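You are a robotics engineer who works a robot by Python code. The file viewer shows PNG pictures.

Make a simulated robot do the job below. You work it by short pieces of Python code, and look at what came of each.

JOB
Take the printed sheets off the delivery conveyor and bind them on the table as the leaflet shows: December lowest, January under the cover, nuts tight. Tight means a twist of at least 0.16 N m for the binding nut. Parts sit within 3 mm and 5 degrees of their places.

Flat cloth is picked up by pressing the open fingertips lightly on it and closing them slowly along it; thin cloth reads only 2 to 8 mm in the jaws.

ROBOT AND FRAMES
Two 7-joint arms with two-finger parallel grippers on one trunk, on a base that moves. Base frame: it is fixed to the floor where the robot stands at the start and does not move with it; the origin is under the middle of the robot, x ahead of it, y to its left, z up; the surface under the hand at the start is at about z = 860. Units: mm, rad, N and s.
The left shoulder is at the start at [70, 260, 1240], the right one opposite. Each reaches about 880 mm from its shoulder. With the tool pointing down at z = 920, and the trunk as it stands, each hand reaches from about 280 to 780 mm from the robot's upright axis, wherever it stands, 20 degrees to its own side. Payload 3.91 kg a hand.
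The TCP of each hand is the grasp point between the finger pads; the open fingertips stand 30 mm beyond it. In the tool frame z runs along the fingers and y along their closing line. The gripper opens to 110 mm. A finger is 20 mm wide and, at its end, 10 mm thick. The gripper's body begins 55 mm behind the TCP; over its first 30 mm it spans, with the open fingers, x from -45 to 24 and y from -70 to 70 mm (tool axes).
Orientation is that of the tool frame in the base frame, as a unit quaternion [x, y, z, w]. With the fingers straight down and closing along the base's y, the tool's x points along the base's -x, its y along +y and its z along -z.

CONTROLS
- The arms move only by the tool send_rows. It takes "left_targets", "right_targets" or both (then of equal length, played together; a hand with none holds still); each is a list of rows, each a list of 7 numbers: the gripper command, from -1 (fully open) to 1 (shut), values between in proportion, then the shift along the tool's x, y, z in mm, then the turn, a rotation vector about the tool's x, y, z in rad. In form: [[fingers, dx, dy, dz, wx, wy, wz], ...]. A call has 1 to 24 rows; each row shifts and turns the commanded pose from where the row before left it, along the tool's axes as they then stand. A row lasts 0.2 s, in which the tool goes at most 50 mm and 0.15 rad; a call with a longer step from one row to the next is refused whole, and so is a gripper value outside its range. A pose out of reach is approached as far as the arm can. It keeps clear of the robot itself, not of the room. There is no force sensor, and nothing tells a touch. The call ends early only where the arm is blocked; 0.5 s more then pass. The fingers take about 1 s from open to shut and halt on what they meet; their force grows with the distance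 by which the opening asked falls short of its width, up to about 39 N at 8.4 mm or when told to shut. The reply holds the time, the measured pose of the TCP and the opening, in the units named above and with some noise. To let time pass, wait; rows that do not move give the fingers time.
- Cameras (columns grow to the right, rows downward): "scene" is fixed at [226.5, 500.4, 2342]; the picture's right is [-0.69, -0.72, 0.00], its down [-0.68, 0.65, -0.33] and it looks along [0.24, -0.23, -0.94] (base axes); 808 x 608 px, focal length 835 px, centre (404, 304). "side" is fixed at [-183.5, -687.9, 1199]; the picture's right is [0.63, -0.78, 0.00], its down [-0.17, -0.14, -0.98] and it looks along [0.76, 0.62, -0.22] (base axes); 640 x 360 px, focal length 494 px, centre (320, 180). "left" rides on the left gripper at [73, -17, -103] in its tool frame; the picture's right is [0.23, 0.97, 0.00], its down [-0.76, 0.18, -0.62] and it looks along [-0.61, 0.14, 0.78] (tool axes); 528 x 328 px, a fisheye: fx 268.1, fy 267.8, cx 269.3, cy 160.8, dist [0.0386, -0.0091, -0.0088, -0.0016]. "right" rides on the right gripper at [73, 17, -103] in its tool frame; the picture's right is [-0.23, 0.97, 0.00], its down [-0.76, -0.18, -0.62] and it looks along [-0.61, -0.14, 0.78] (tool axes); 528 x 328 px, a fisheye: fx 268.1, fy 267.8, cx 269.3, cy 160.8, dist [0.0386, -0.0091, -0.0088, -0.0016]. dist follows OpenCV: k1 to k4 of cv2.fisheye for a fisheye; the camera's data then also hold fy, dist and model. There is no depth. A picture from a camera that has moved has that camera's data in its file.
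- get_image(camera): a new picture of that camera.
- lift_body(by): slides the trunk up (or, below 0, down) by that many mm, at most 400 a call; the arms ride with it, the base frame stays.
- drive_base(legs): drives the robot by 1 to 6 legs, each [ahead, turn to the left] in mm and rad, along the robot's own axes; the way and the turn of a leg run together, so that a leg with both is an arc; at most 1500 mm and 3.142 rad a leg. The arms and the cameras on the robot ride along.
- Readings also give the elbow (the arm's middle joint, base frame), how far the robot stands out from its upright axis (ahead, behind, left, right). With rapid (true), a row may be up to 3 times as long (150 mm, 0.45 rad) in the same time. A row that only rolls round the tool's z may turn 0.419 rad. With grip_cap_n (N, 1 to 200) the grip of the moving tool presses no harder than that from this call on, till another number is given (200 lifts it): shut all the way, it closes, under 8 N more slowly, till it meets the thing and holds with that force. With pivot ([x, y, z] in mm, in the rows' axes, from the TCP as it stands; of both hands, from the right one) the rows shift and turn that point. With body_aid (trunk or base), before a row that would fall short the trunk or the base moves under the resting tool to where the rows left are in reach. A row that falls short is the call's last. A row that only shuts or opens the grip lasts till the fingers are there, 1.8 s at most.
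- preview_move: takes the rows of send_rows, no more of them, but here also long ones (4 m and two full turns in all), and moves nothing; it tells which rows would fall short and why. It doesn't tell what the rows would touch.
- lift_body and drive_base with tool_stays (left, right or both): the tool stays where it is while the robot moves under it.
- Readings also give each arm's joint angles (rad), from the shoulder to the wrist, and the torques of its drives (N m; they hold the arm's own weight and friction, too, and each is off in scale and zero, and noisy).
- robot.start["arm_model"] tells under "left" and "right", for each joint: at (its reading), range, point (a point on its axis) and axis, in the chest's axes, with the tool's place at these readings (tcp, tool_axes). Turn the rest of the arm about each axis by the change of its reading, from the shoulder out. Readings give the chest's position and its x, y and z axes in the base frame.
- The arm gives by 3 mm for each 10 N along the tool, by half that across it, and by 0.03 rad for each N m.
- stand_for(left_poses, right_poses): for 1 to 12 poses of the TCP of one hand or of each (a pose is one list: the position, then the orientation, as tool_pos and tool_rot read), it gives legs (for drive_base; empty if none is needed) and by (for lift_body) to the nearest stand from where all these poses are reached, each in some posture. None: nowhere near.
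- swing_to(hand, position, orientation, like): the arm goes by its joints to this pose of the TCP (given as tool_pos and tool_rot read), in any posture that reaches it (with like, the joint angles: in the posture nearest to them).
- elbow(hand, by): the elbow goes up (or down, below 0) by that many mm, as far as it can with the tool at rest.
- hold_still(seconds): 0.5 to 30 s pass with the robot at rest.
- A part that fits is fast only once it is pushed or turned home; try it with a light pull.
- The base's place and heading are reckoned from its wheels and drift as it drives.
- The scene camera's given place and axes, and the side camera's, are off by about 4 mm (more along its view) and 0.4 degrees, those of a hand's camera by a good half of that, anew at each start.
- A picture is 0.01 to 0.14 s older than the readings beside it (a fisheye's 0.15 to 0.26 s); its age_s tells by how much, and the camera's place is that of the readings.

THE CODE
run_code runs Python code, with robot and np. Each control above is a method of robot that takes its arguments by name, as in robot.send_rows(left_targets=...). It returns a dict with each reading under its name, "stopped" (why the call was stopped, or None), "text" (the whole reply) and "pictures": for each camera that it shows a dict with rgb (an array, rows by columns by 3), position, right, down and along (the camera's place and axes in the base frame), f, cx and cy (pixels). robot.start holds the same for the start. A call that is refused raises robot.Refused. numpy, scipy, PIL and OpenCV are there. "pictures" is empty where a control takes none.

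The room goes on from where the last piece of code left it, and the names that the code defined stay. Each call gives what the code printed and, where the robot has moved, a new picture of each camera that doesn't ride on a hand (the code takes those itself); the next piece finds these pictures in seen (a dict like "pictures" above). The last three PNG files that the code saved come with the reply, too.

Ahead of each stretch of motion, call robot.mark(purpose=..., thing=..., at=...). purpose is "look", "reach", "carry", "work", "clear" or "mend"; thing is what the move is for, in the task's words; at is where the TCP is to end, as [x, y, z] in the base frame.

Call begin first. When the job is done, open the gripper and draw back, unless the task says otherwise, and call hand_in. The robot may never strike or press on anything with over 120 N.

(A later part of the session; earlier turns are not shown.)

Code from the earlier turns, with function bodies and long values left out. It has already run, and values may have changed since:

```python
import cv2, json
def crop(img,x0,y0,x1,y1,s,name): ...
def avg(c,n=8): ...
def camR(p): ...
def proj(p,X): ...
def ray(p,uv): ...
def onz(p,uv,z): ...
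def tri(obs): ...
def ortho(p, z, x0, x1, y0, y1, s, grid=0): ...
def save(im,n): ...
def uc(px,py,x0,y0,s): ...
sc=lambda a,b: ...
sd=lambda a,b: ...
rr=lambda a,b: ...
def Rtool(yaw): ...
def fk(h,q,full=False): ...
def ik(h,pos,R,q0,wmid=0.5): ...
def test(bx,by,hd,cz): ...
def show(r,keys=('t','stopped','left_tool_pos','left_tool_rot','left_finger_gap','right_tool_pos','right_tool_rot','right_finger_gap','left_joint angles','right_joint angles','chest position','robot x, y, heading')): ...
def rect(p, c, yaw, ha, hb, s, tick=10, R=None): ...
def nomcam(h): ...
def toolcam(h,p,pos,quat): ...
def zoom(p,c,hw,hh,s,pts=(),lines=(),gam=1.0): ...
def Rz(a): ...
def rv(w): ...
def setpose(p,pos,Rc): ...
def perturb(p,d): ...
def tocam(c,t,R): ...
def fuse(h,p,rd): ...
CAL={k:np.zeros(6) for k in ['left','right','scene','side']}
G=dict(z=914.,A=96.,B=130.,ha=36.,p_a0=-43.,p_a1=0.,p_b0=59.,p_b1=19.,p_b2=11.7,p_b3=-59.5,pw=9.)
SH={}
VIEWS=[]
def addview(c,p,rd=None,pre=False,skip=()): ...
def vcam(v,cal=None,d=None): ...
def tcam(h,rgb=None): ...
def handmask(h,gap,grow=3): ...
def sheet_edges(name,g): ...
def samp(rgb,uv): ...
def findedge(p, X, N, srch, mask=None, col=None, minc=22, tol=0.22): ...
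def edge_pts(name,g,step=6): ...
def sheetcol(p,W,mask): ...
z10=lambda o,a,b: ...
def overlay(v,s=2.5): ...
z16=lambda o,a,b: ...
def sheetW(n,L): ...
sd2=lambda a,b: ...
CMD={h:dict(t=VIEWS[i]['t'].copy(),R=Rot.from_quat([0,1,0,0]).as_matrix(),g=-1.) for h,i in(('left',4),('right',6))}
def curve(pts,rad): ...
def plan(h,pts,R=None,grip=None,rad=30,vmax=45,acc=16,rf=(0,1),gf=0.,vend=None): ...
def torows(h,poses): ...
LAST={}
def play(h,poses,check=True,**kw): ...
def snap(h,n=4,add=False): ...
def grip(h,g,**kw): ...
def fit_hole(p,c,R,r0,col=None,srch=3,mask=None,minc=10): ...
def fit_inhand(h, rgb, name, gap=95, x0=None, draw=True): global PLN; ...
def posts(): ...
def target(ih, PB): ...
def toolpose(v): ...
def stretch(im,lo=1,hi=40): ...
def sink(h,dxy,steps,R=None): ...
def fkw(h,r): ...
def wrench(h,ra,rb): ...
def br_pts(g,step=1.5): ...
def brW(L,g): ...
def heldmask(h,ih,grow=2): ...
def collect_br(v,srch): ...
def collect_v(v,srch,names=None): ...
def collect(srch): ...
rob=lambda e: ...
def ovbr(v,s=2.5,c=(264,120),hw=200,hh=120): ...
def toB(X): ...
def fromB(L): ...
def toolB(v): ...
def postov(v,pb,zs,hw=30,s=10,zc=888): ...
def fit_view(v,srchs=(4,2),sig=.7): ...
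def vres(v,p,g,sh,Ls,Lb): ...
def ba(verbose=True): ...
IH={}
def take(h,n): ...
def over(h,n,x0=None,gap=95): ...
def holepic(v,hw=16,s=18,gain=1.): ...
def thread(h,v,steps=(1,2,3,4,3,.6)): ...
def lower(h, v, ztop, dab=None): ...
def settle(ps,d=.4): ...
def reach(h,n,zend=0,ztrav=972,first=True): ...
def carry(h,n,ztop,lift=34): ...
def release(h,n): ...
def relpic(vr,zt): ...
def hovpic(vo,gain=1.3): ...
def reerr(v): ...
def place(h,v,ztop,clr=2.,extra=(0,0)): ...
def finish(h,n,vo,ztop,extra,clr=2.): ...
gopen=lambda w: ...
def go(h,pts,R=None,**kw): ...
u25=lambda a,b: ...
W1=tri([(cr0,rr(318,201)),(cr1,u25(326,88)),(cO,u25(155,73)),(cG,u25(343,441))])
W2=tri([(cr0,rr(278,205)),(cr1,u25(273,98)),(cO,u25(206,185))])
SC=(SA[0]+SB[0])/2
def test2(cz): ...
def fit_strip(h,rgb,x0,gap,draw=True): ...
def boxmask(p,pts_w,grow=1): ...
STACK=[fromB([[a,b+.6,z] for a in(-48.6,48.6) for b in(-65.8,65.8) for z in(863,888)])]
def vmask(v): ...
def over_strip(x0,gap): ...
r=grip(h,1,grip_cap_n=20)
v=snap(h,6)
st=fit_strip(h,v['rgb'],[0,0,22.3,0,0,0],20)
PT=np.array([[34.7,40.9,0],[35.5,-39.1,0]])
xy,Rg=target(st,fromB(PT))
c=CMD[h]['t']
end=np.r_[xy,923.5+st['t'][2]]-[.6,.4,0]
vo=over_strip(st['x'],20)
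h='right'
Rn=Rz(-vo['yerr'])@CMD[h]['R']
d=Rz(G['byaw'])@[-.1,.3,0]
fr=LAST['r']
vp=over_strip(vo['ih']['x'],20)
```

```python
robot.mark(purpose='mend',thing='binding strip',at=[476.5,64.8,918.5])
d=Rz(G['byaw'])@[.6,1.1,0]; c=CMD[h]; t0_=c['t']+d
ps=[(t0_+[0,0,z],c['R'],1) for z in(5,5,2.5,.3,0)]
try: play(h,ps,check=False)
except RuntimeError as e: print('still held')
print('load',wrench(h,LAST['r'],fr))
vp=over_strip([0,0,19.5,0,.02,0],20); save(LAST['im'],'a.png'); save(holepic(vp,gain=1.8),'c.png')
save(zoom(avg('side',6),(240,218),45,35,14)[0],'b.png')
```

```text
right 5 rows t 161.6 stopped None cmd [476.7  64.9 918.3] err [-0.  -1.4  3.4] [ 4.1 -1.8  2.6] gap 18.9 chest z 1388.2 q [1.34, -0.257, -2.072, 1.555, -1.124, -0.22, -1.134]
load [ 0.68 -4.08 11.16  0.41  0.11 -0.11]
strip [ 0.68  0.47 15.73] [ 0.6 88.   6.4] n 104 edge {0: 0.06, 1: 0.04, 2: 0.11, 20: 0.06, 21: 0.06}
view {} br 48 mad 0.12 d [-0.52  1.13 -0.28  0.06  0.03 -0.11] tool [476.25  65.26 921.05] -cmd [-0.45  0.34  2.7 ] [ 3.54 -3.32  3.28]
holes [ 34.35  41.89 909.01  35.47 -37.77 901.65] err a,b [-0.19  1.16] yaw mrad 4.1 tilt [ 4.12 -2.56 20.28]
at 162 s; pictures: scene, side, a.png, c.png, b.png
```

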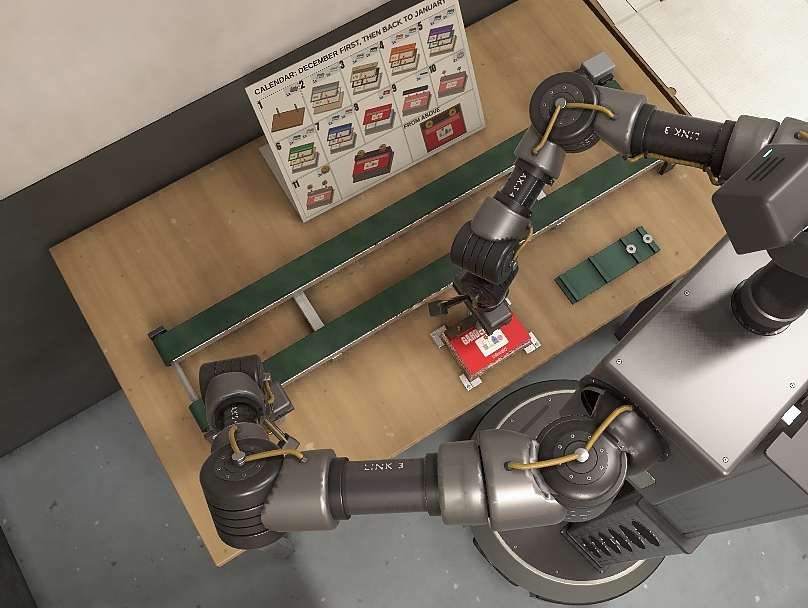

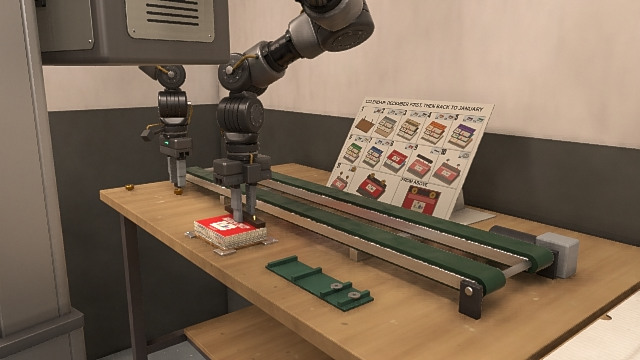

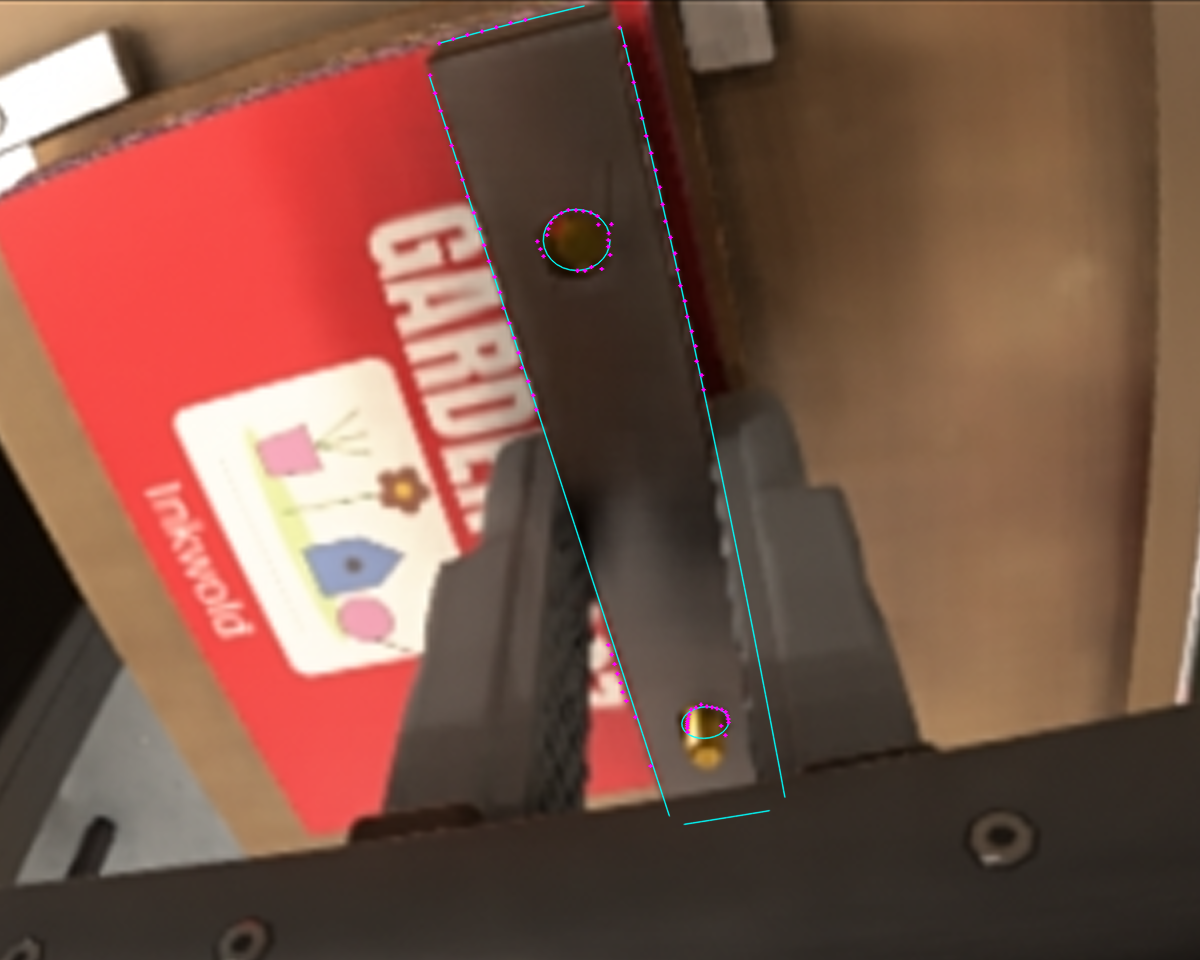

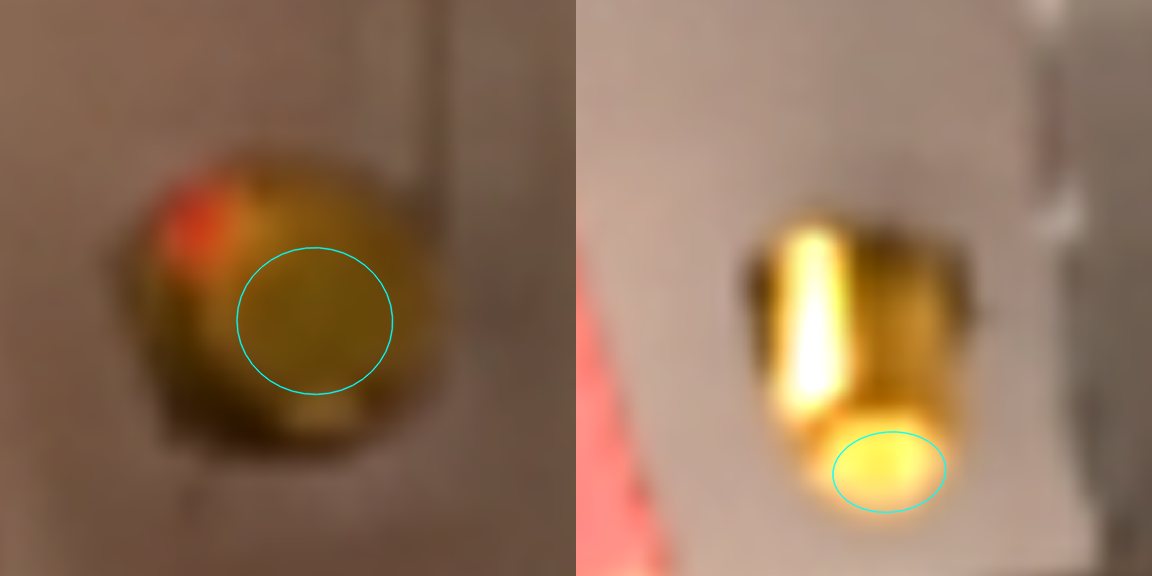

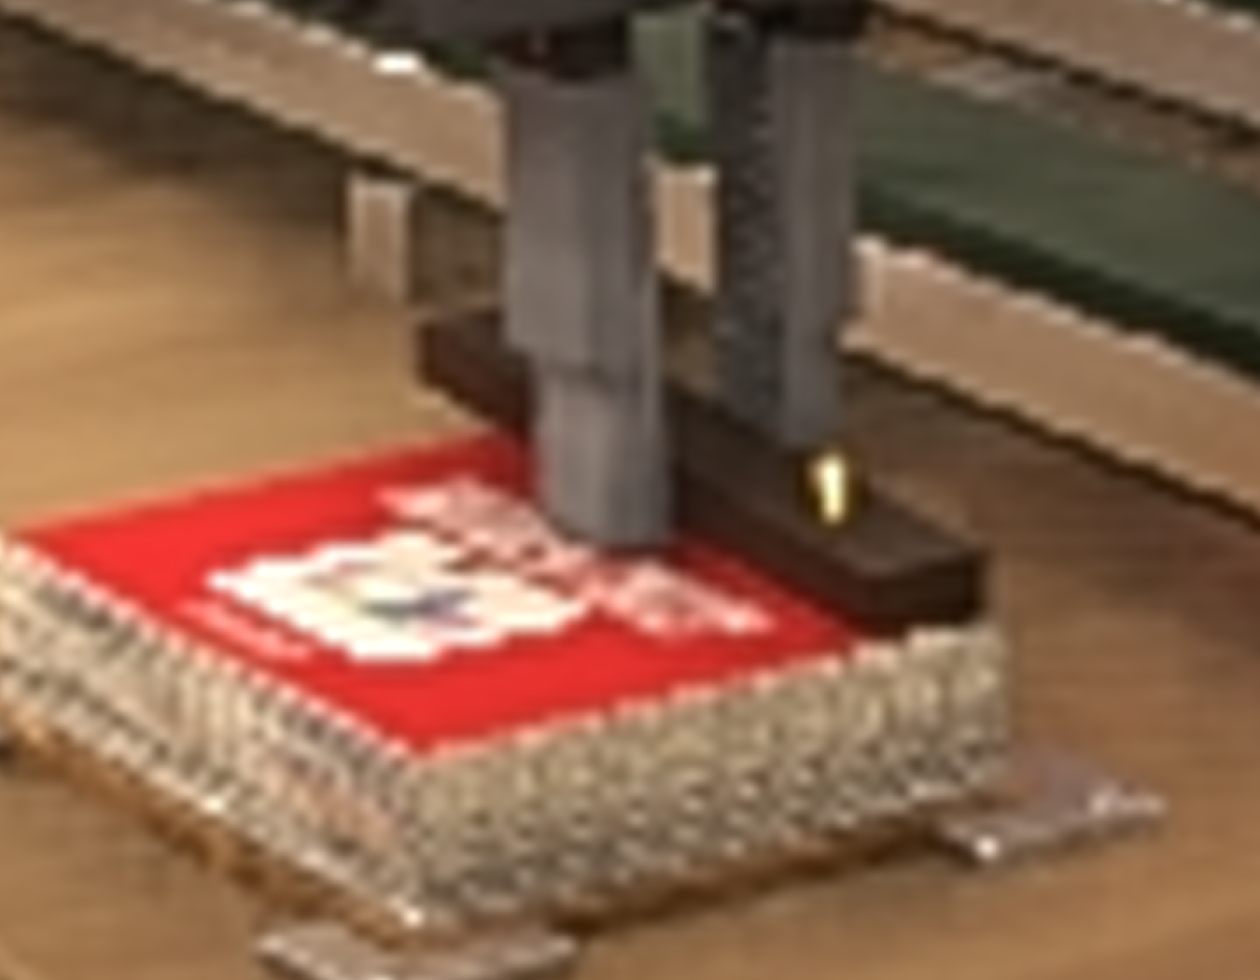

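```python
robot.mark(purpose='clear',thing='binding strip',at=CMD[h]['t'].tolist())
grip(h,gopen(36))
vp=over_strip([0,0,19.5,0,.0,0],36); save(LAST['im'],'a.png'); save(holepic(vp,gain=1.8),'c.png')
save(zoom(avg('side',6),(240,218),45,35,14)[0],'b.png')
```

```text
right 1 rows t 162.1 stopped None cmd [476.7  64.9 918.3] err [ 2.  -0.5  1.9] [-3.8  4.6  2.6] gap 35.8 chest z 1387.1 q [1.339, -0.26, -2.073, 1.541, -1.126, -0.208, -1.141]
strip [ 0.68 -1.07 14.09] [  1.9 110.2  11.9] n 155 edge {0: 0.18, 1: 0.17, 2: -0.06, 20: 0.22, 21: 0.17}
view {} br 53 mad 0.16 d [-0.18  0.72 -0.66 -0.09 -0.07 -0.08] tool [478.61  65.21 919.96] -cmd [1.91 0.29 1.61] [-2.45  5.51  2.97]
holes [ 35.3   42.12 910.14  35.88 -37.42 901.61] err a,b [0.49 1.45] yaw mrad -2.7 tilt [-3.49  4.92 19.97]
at 162 s; pictures: scene, side, a.png, c.png, b.png
```

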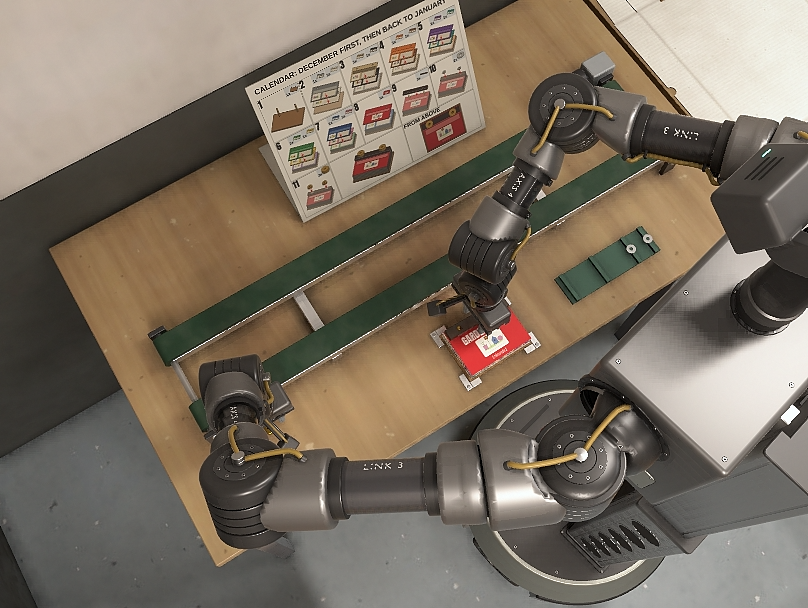

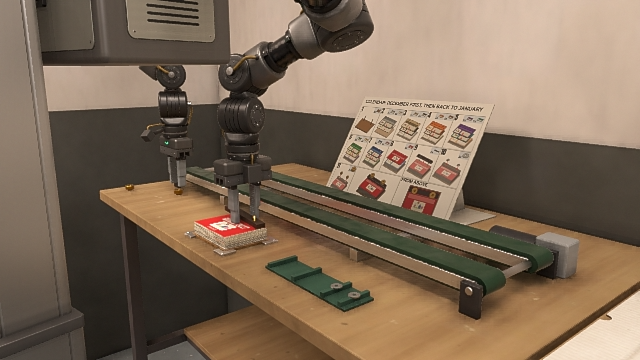

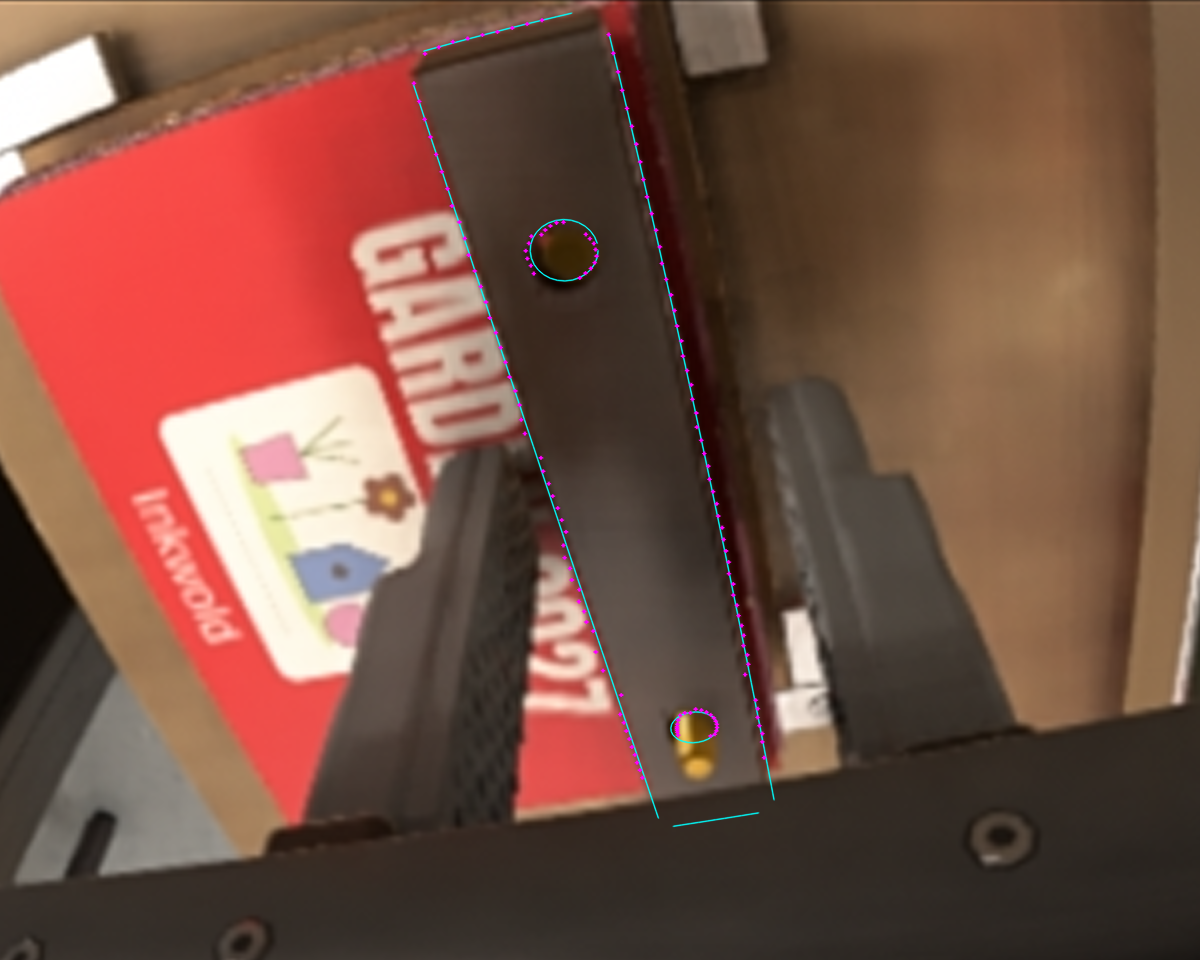

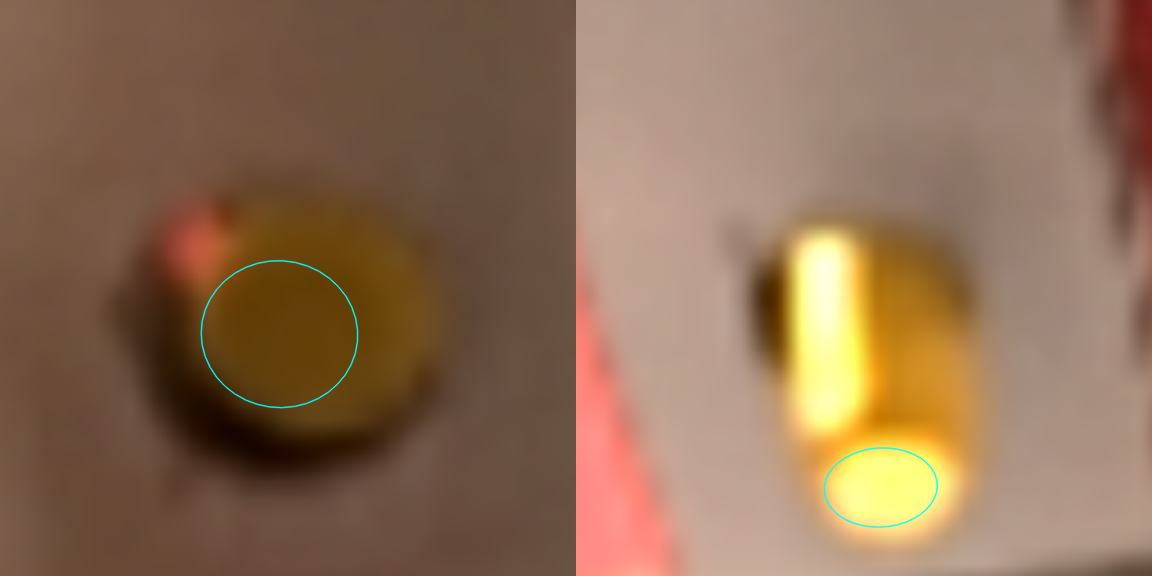

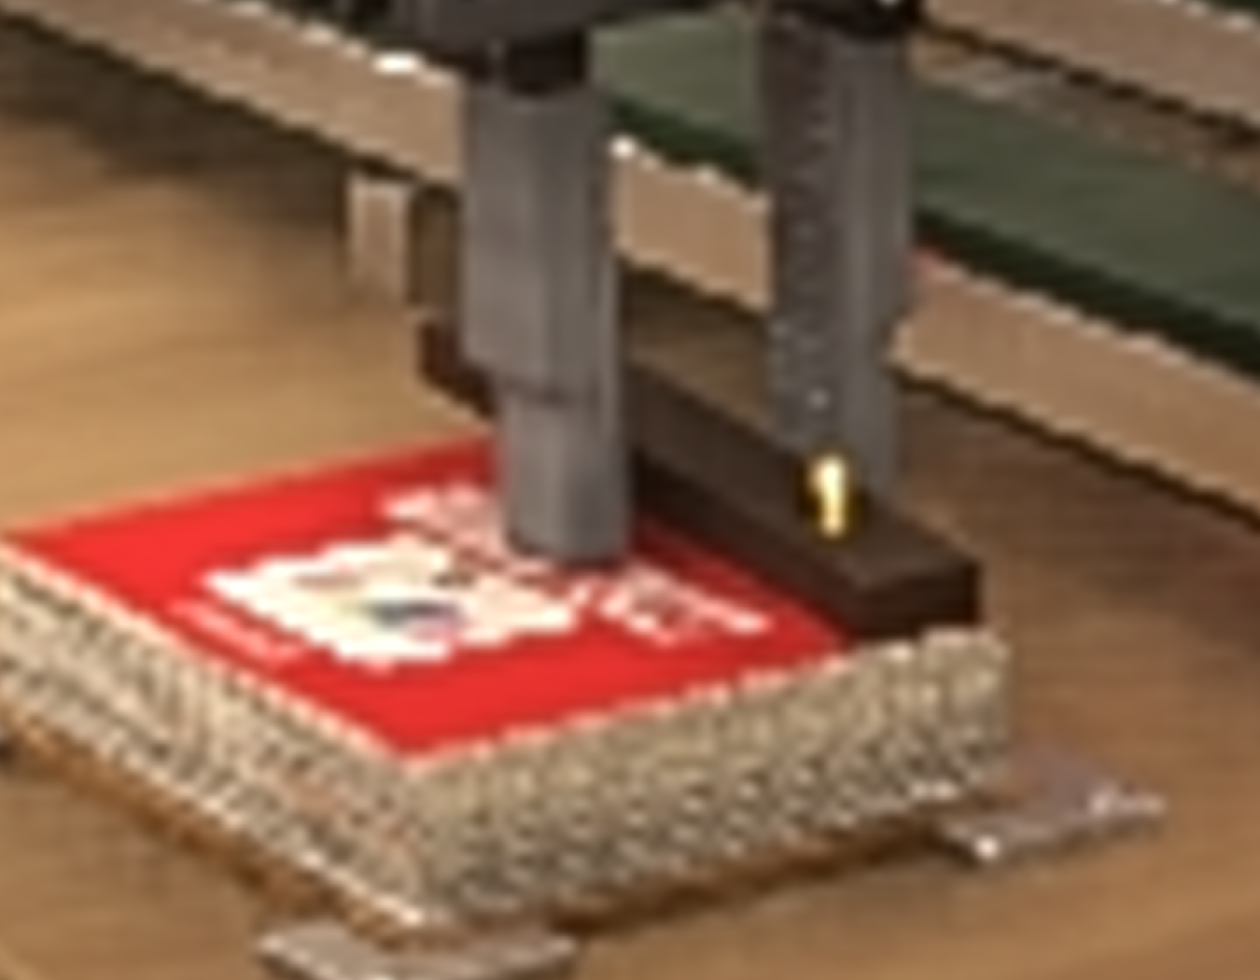

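```python
robot.mark(purpose='mend',thing='binding strip',at=[477.5,64.5,926.5])
c=CMD[h]; t1=c['t']+Rz(G['byaw'])@[.6,-.5,0]+[0,0,8.5]; Rn=Rz(-.008)@c['R']
play(h,[(t1-[0,0,3],Rn,c['g']),(t1-[0,0,.3],Rn,c['g']),(t1,Rn,c['g'])],check=False)
vp=over_strip([0.7,0,21,0,.11,0],36); save(LAST['im'],'a.png'); save(holepic(vp,gain=1.8),'c.png')
print(toolB(vp), vp['ih']['H'])
```

```text
right 3 rows t 163.0 stopped None cmd [477.2  64.3 926.8] err [1.9 1.  1.2] [-4.1  1.8  2.1] gap 36.1 chest z 1387.1 q [1.353, -0.255, -2.059, 1.56, -1.138, -0.202, -1.121]
strip [ 0.44 -1.38 19.03] [  0.9 107.7   8.8] n 164 edge {0: 0.14, 1: 0.03, 2: 1.38, 20: 0.01, 21: -0.29}
view {} br 52 mad 0.2 d [ 0.27 -0.27 -1.59 -0.15 -0.13  0.21] tool [478.4   64.66 926.95] -cmd [1.21 0.35 0.1 ] [-3.39  1.76  2.44]
holes [ 35.14  41.3  912.07  35.34 -38.27 903.77] err a,b [0.14 0.61] yaw mrad -7.5 tilt [-3.67  1.04 11.44]
(array([ 36.64,   1.16, 926.95]), array([-3.67,  1.04, 11.44])) [[ 40.21  -1.02  14.73]
 [-39.33  -1.73  23.33]]
at 163 s; pictures: scene, side, a.png, c.png
```

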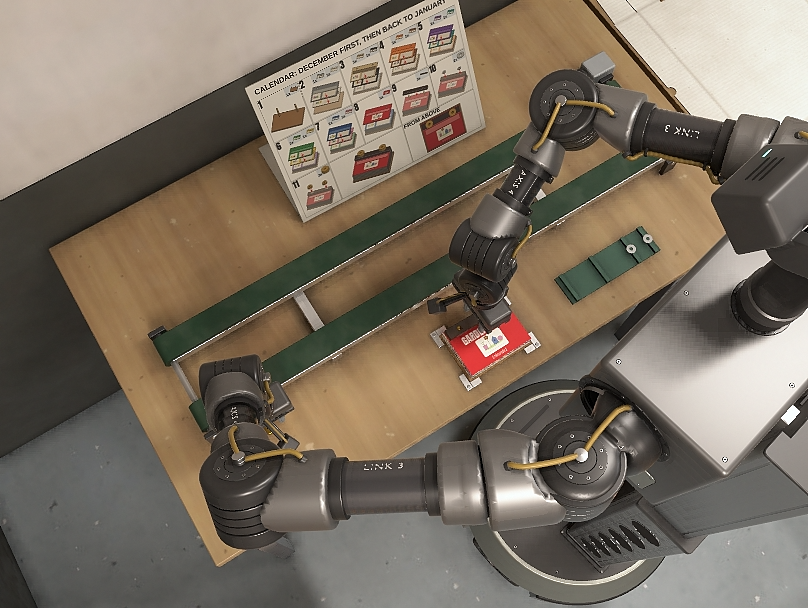

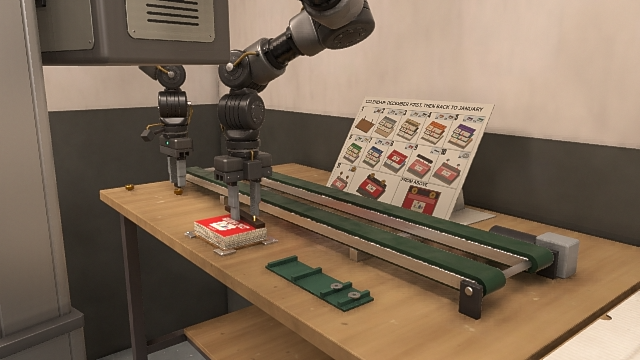

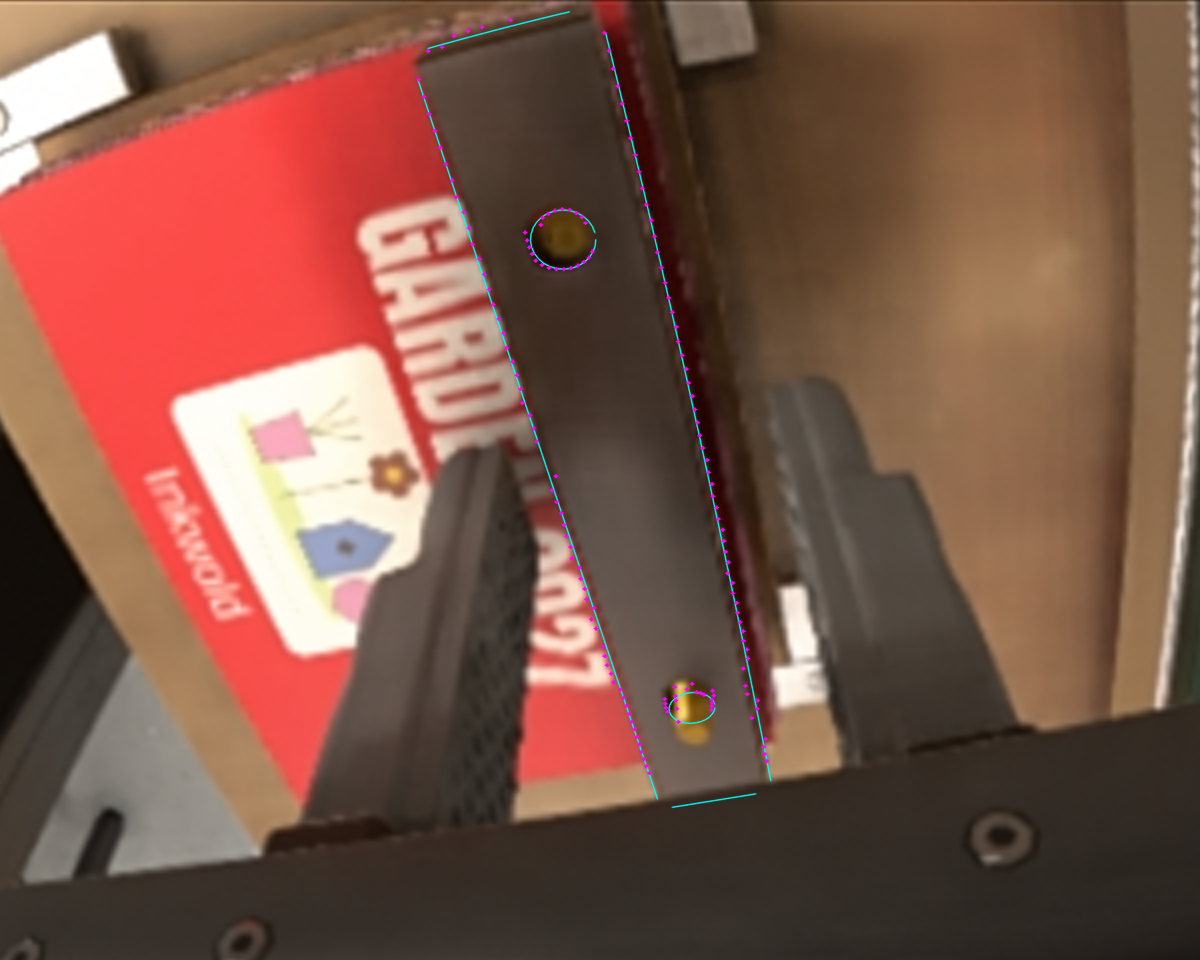

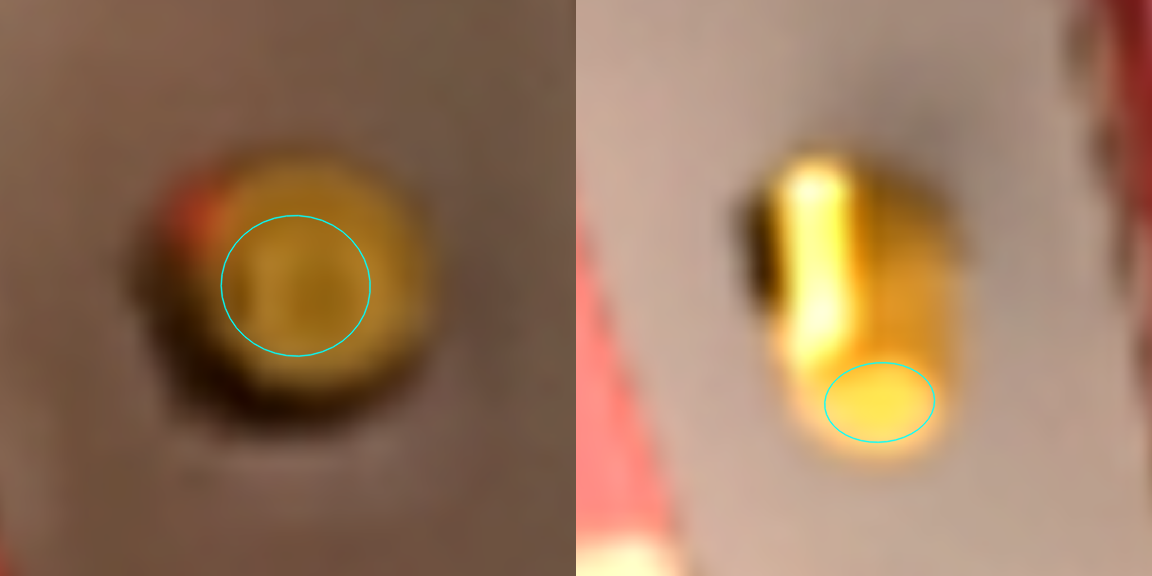

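```python
grip(h,1,grip_cap_n=4)
vp=over_strip([0.7,0,24,0,.05,0],20); save(LAST['im'],'a.png'); save(holepic(vp,gain=1.8),'c.png')
save(zoom(avg('side',6),(240,218),45,35,14)[0],'b.png')
```

```text
right 1 rows t 164.8 stopped None cmd [477.2  64.3 926.8] err [ 2.  -0.5  1.6] [0.  0.  2.1] gap 19.5 chest z 1387.1 q [1.353, -0.253, -2.059, 1.566, -1.136, -0.208, -1.119]
strip [-0.17  0.18 28.27] [ 0.3 35.9 12.3] n 109 edge {0: -0.04, 1: -0.02, 2: -0.2, 20: -0.36, 21: -0.39}
view {} br 48 mad 0.17 d [-0.83  0.36 -0.54 -0.03  0.05  0.12] tool [478.01  64.34 927.05] -cmd [0.82 0.03 0.2 ] [ 1.57 -0.17  2.22]
holes [ 36.55  40.61 900.28  36.46 -39.34 897.28] err a,b [ 1.4  -0.26] yaw mrad -11.1 tilt [ 1.57  0.15 11.22]
at 165 s; pictures: scene, side, a.png, c.png, b.png
```

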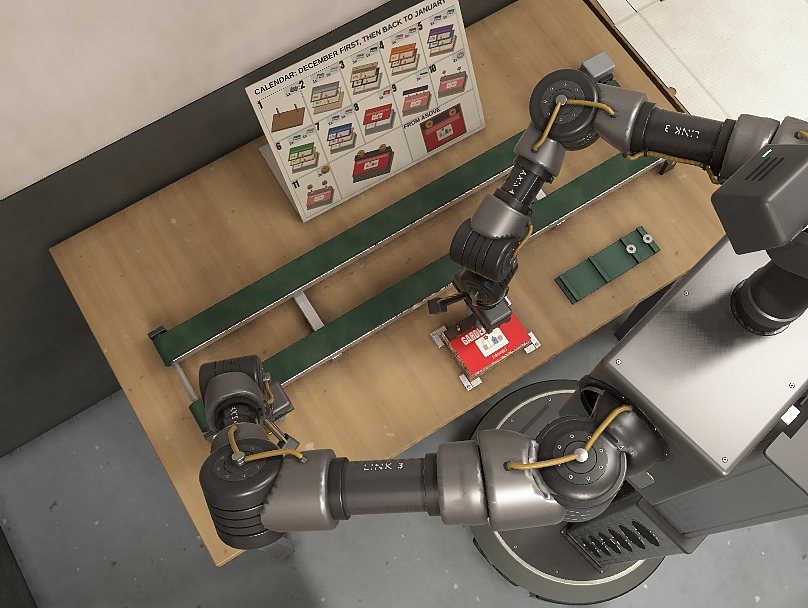

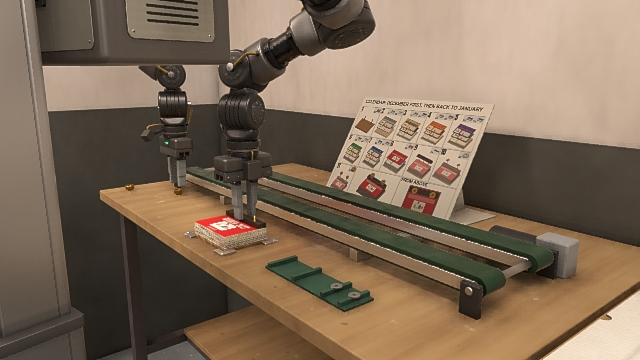

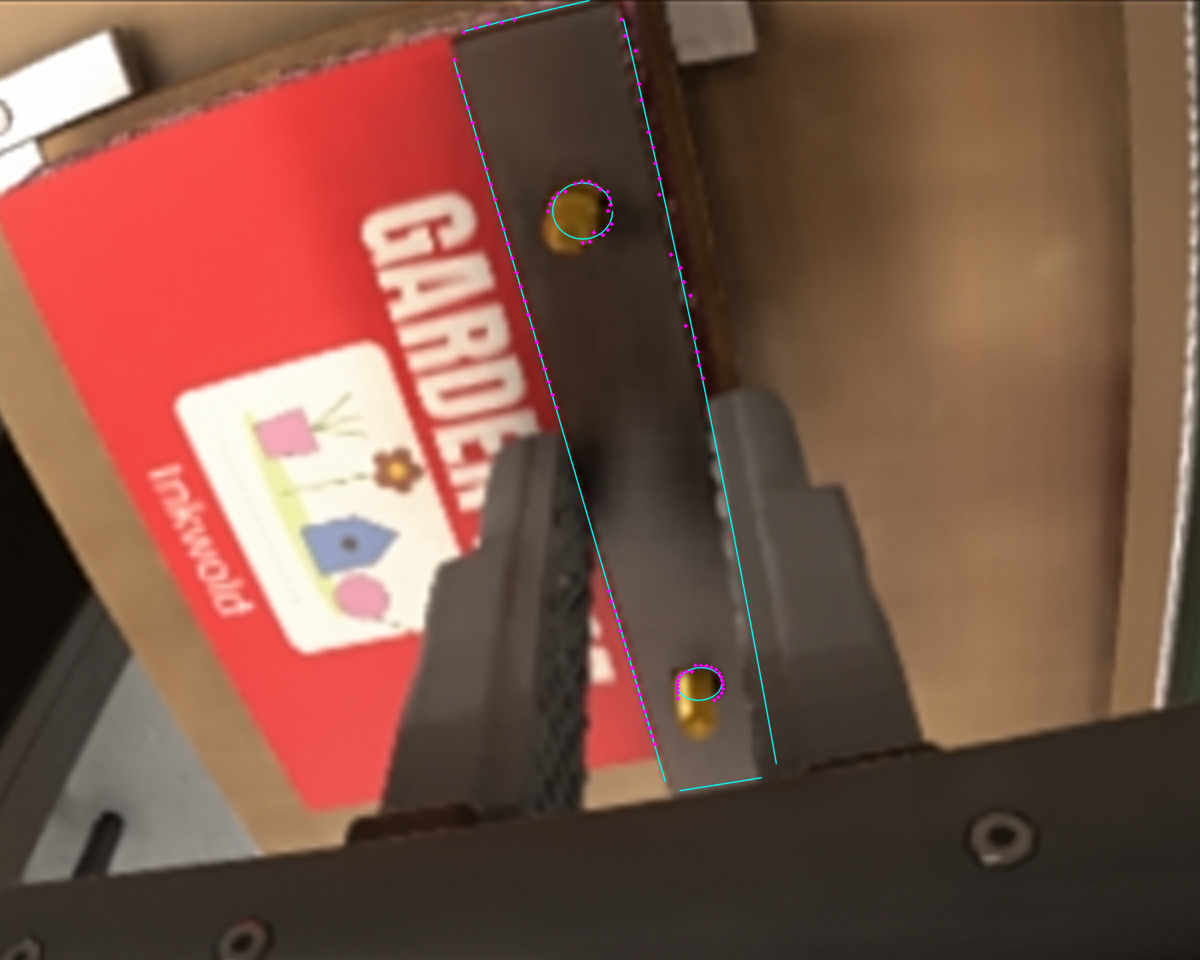

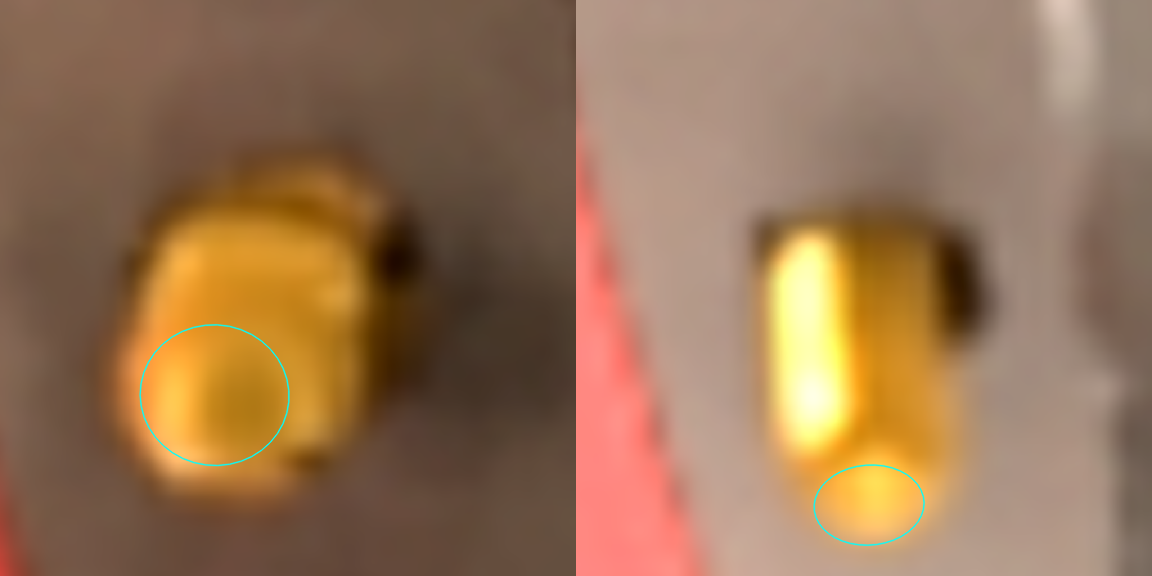

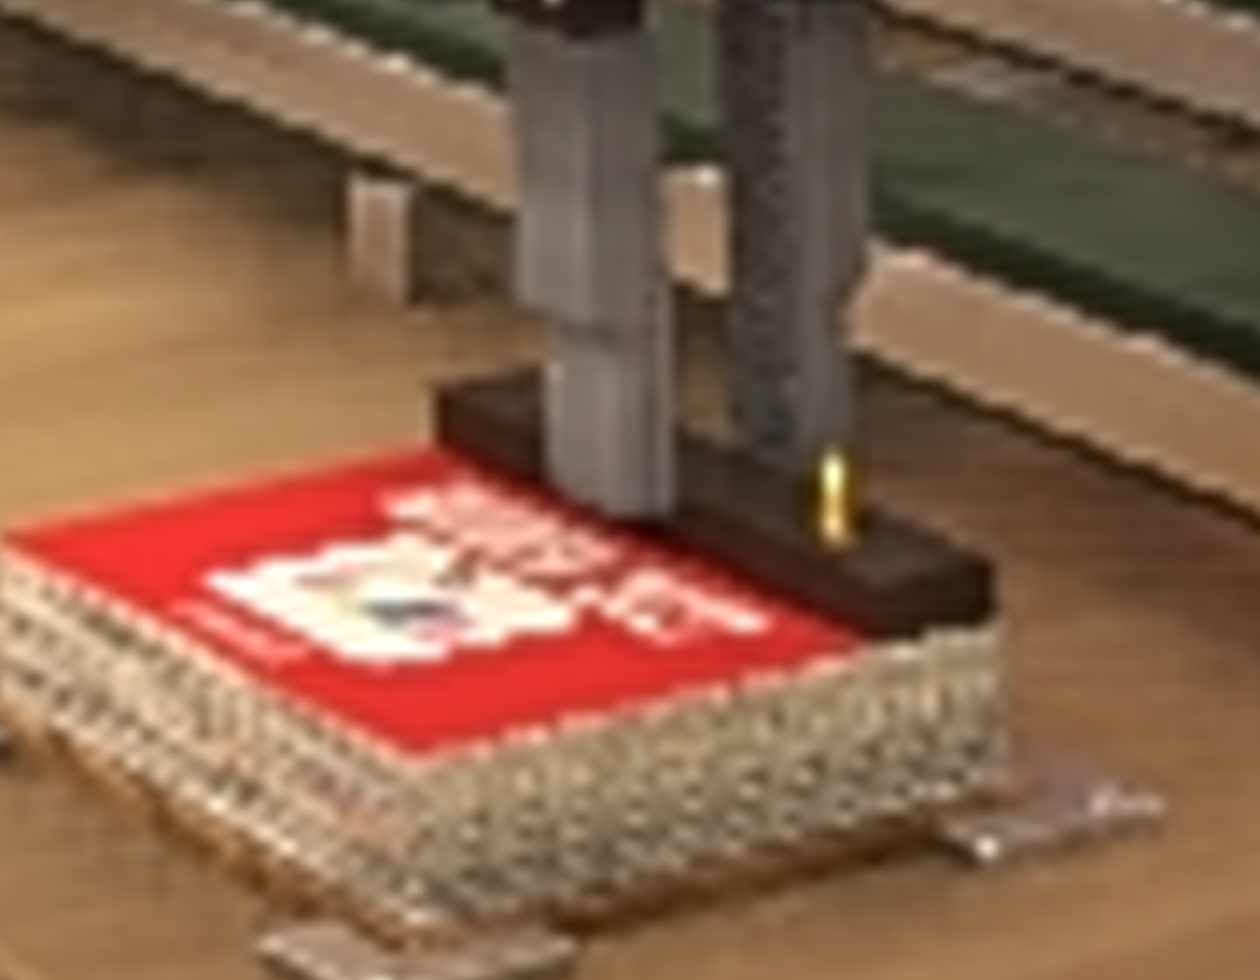

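```python
robot.mark(purpose='clear',thing='binding strip',at=CMD[h]['t'].tolist())
grip(h,gopen(34),grip_cap_n=200)
vp=over_strip([0,0,29.5,0,.0,0],34); save(LAST['im'],'a.png')
sd_=perturb(avg('side',8),CAL['side'])
def boxlines(p,a0,a1,b0,b1,z0,z1):
    return [proj(p,fromB([[a0,b1,z],[a0,b0,z],[a1,b0,z],[a1,b1,z],[a0,b1,z]])) for z in(z0,z1)]
save(zoom(sd_,(240,218),45,35,14,lines=boxlines(sd_,26,46,-64.3,65.7,888.5,898.5))[0],'b.png')
cr0=vcam(VIEWS[5]); cO=vcam([x for x in VIEWS if 'Oct' in x['obs'] and x['c']=='right'][0]); sn=perturb(avg('scene',6),CAL['scene'])
Wm=(W1[0]+W2[0])/2; Wm[2]=869.3
save(np.vstack([rect(c_,Wm,G['byaw'],18,40,14,5) for c_ in(sn,cO)]),'c.png'); print(Wm)
```

```text
right 1 rows t 165.4 stopped None cmd [477.2  64.3 926.8] err [ 2.3 -0.2  1.4] [0.  0.  0.6] gap 33.5 chest z 1387.1 q [1.353, -0.253, -2.059, 1.564, -1.136, -0.208, -1.119]
strip [-0.46 -0.12 28.44] [ 0.6 14.2  8.8] n 157 edge {0: 0.09, 1: 0.04, 2: -0.09, 20: -0.08, 21: -0.22}
view {} br 51 mad 0.18 d [-0.71  0.14 -0.08 -0.12  0.04  0.13] tool [478.45  64.42 927.32] -cmd [1.26 0.12 0.47] [ 1.3  -0.19  1.44]
holes [ 36.56  40.51 899.49  36.69 -39.48 898.25] err a,b [ 1.52 -0.38] yaw mrad -8.4 tilt [ 1.32  0.07 10.44]
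[ 369.77 -276.94  869.3 ]
at 165 s; pictures: scene, side, a.png, b.png, c.png
```

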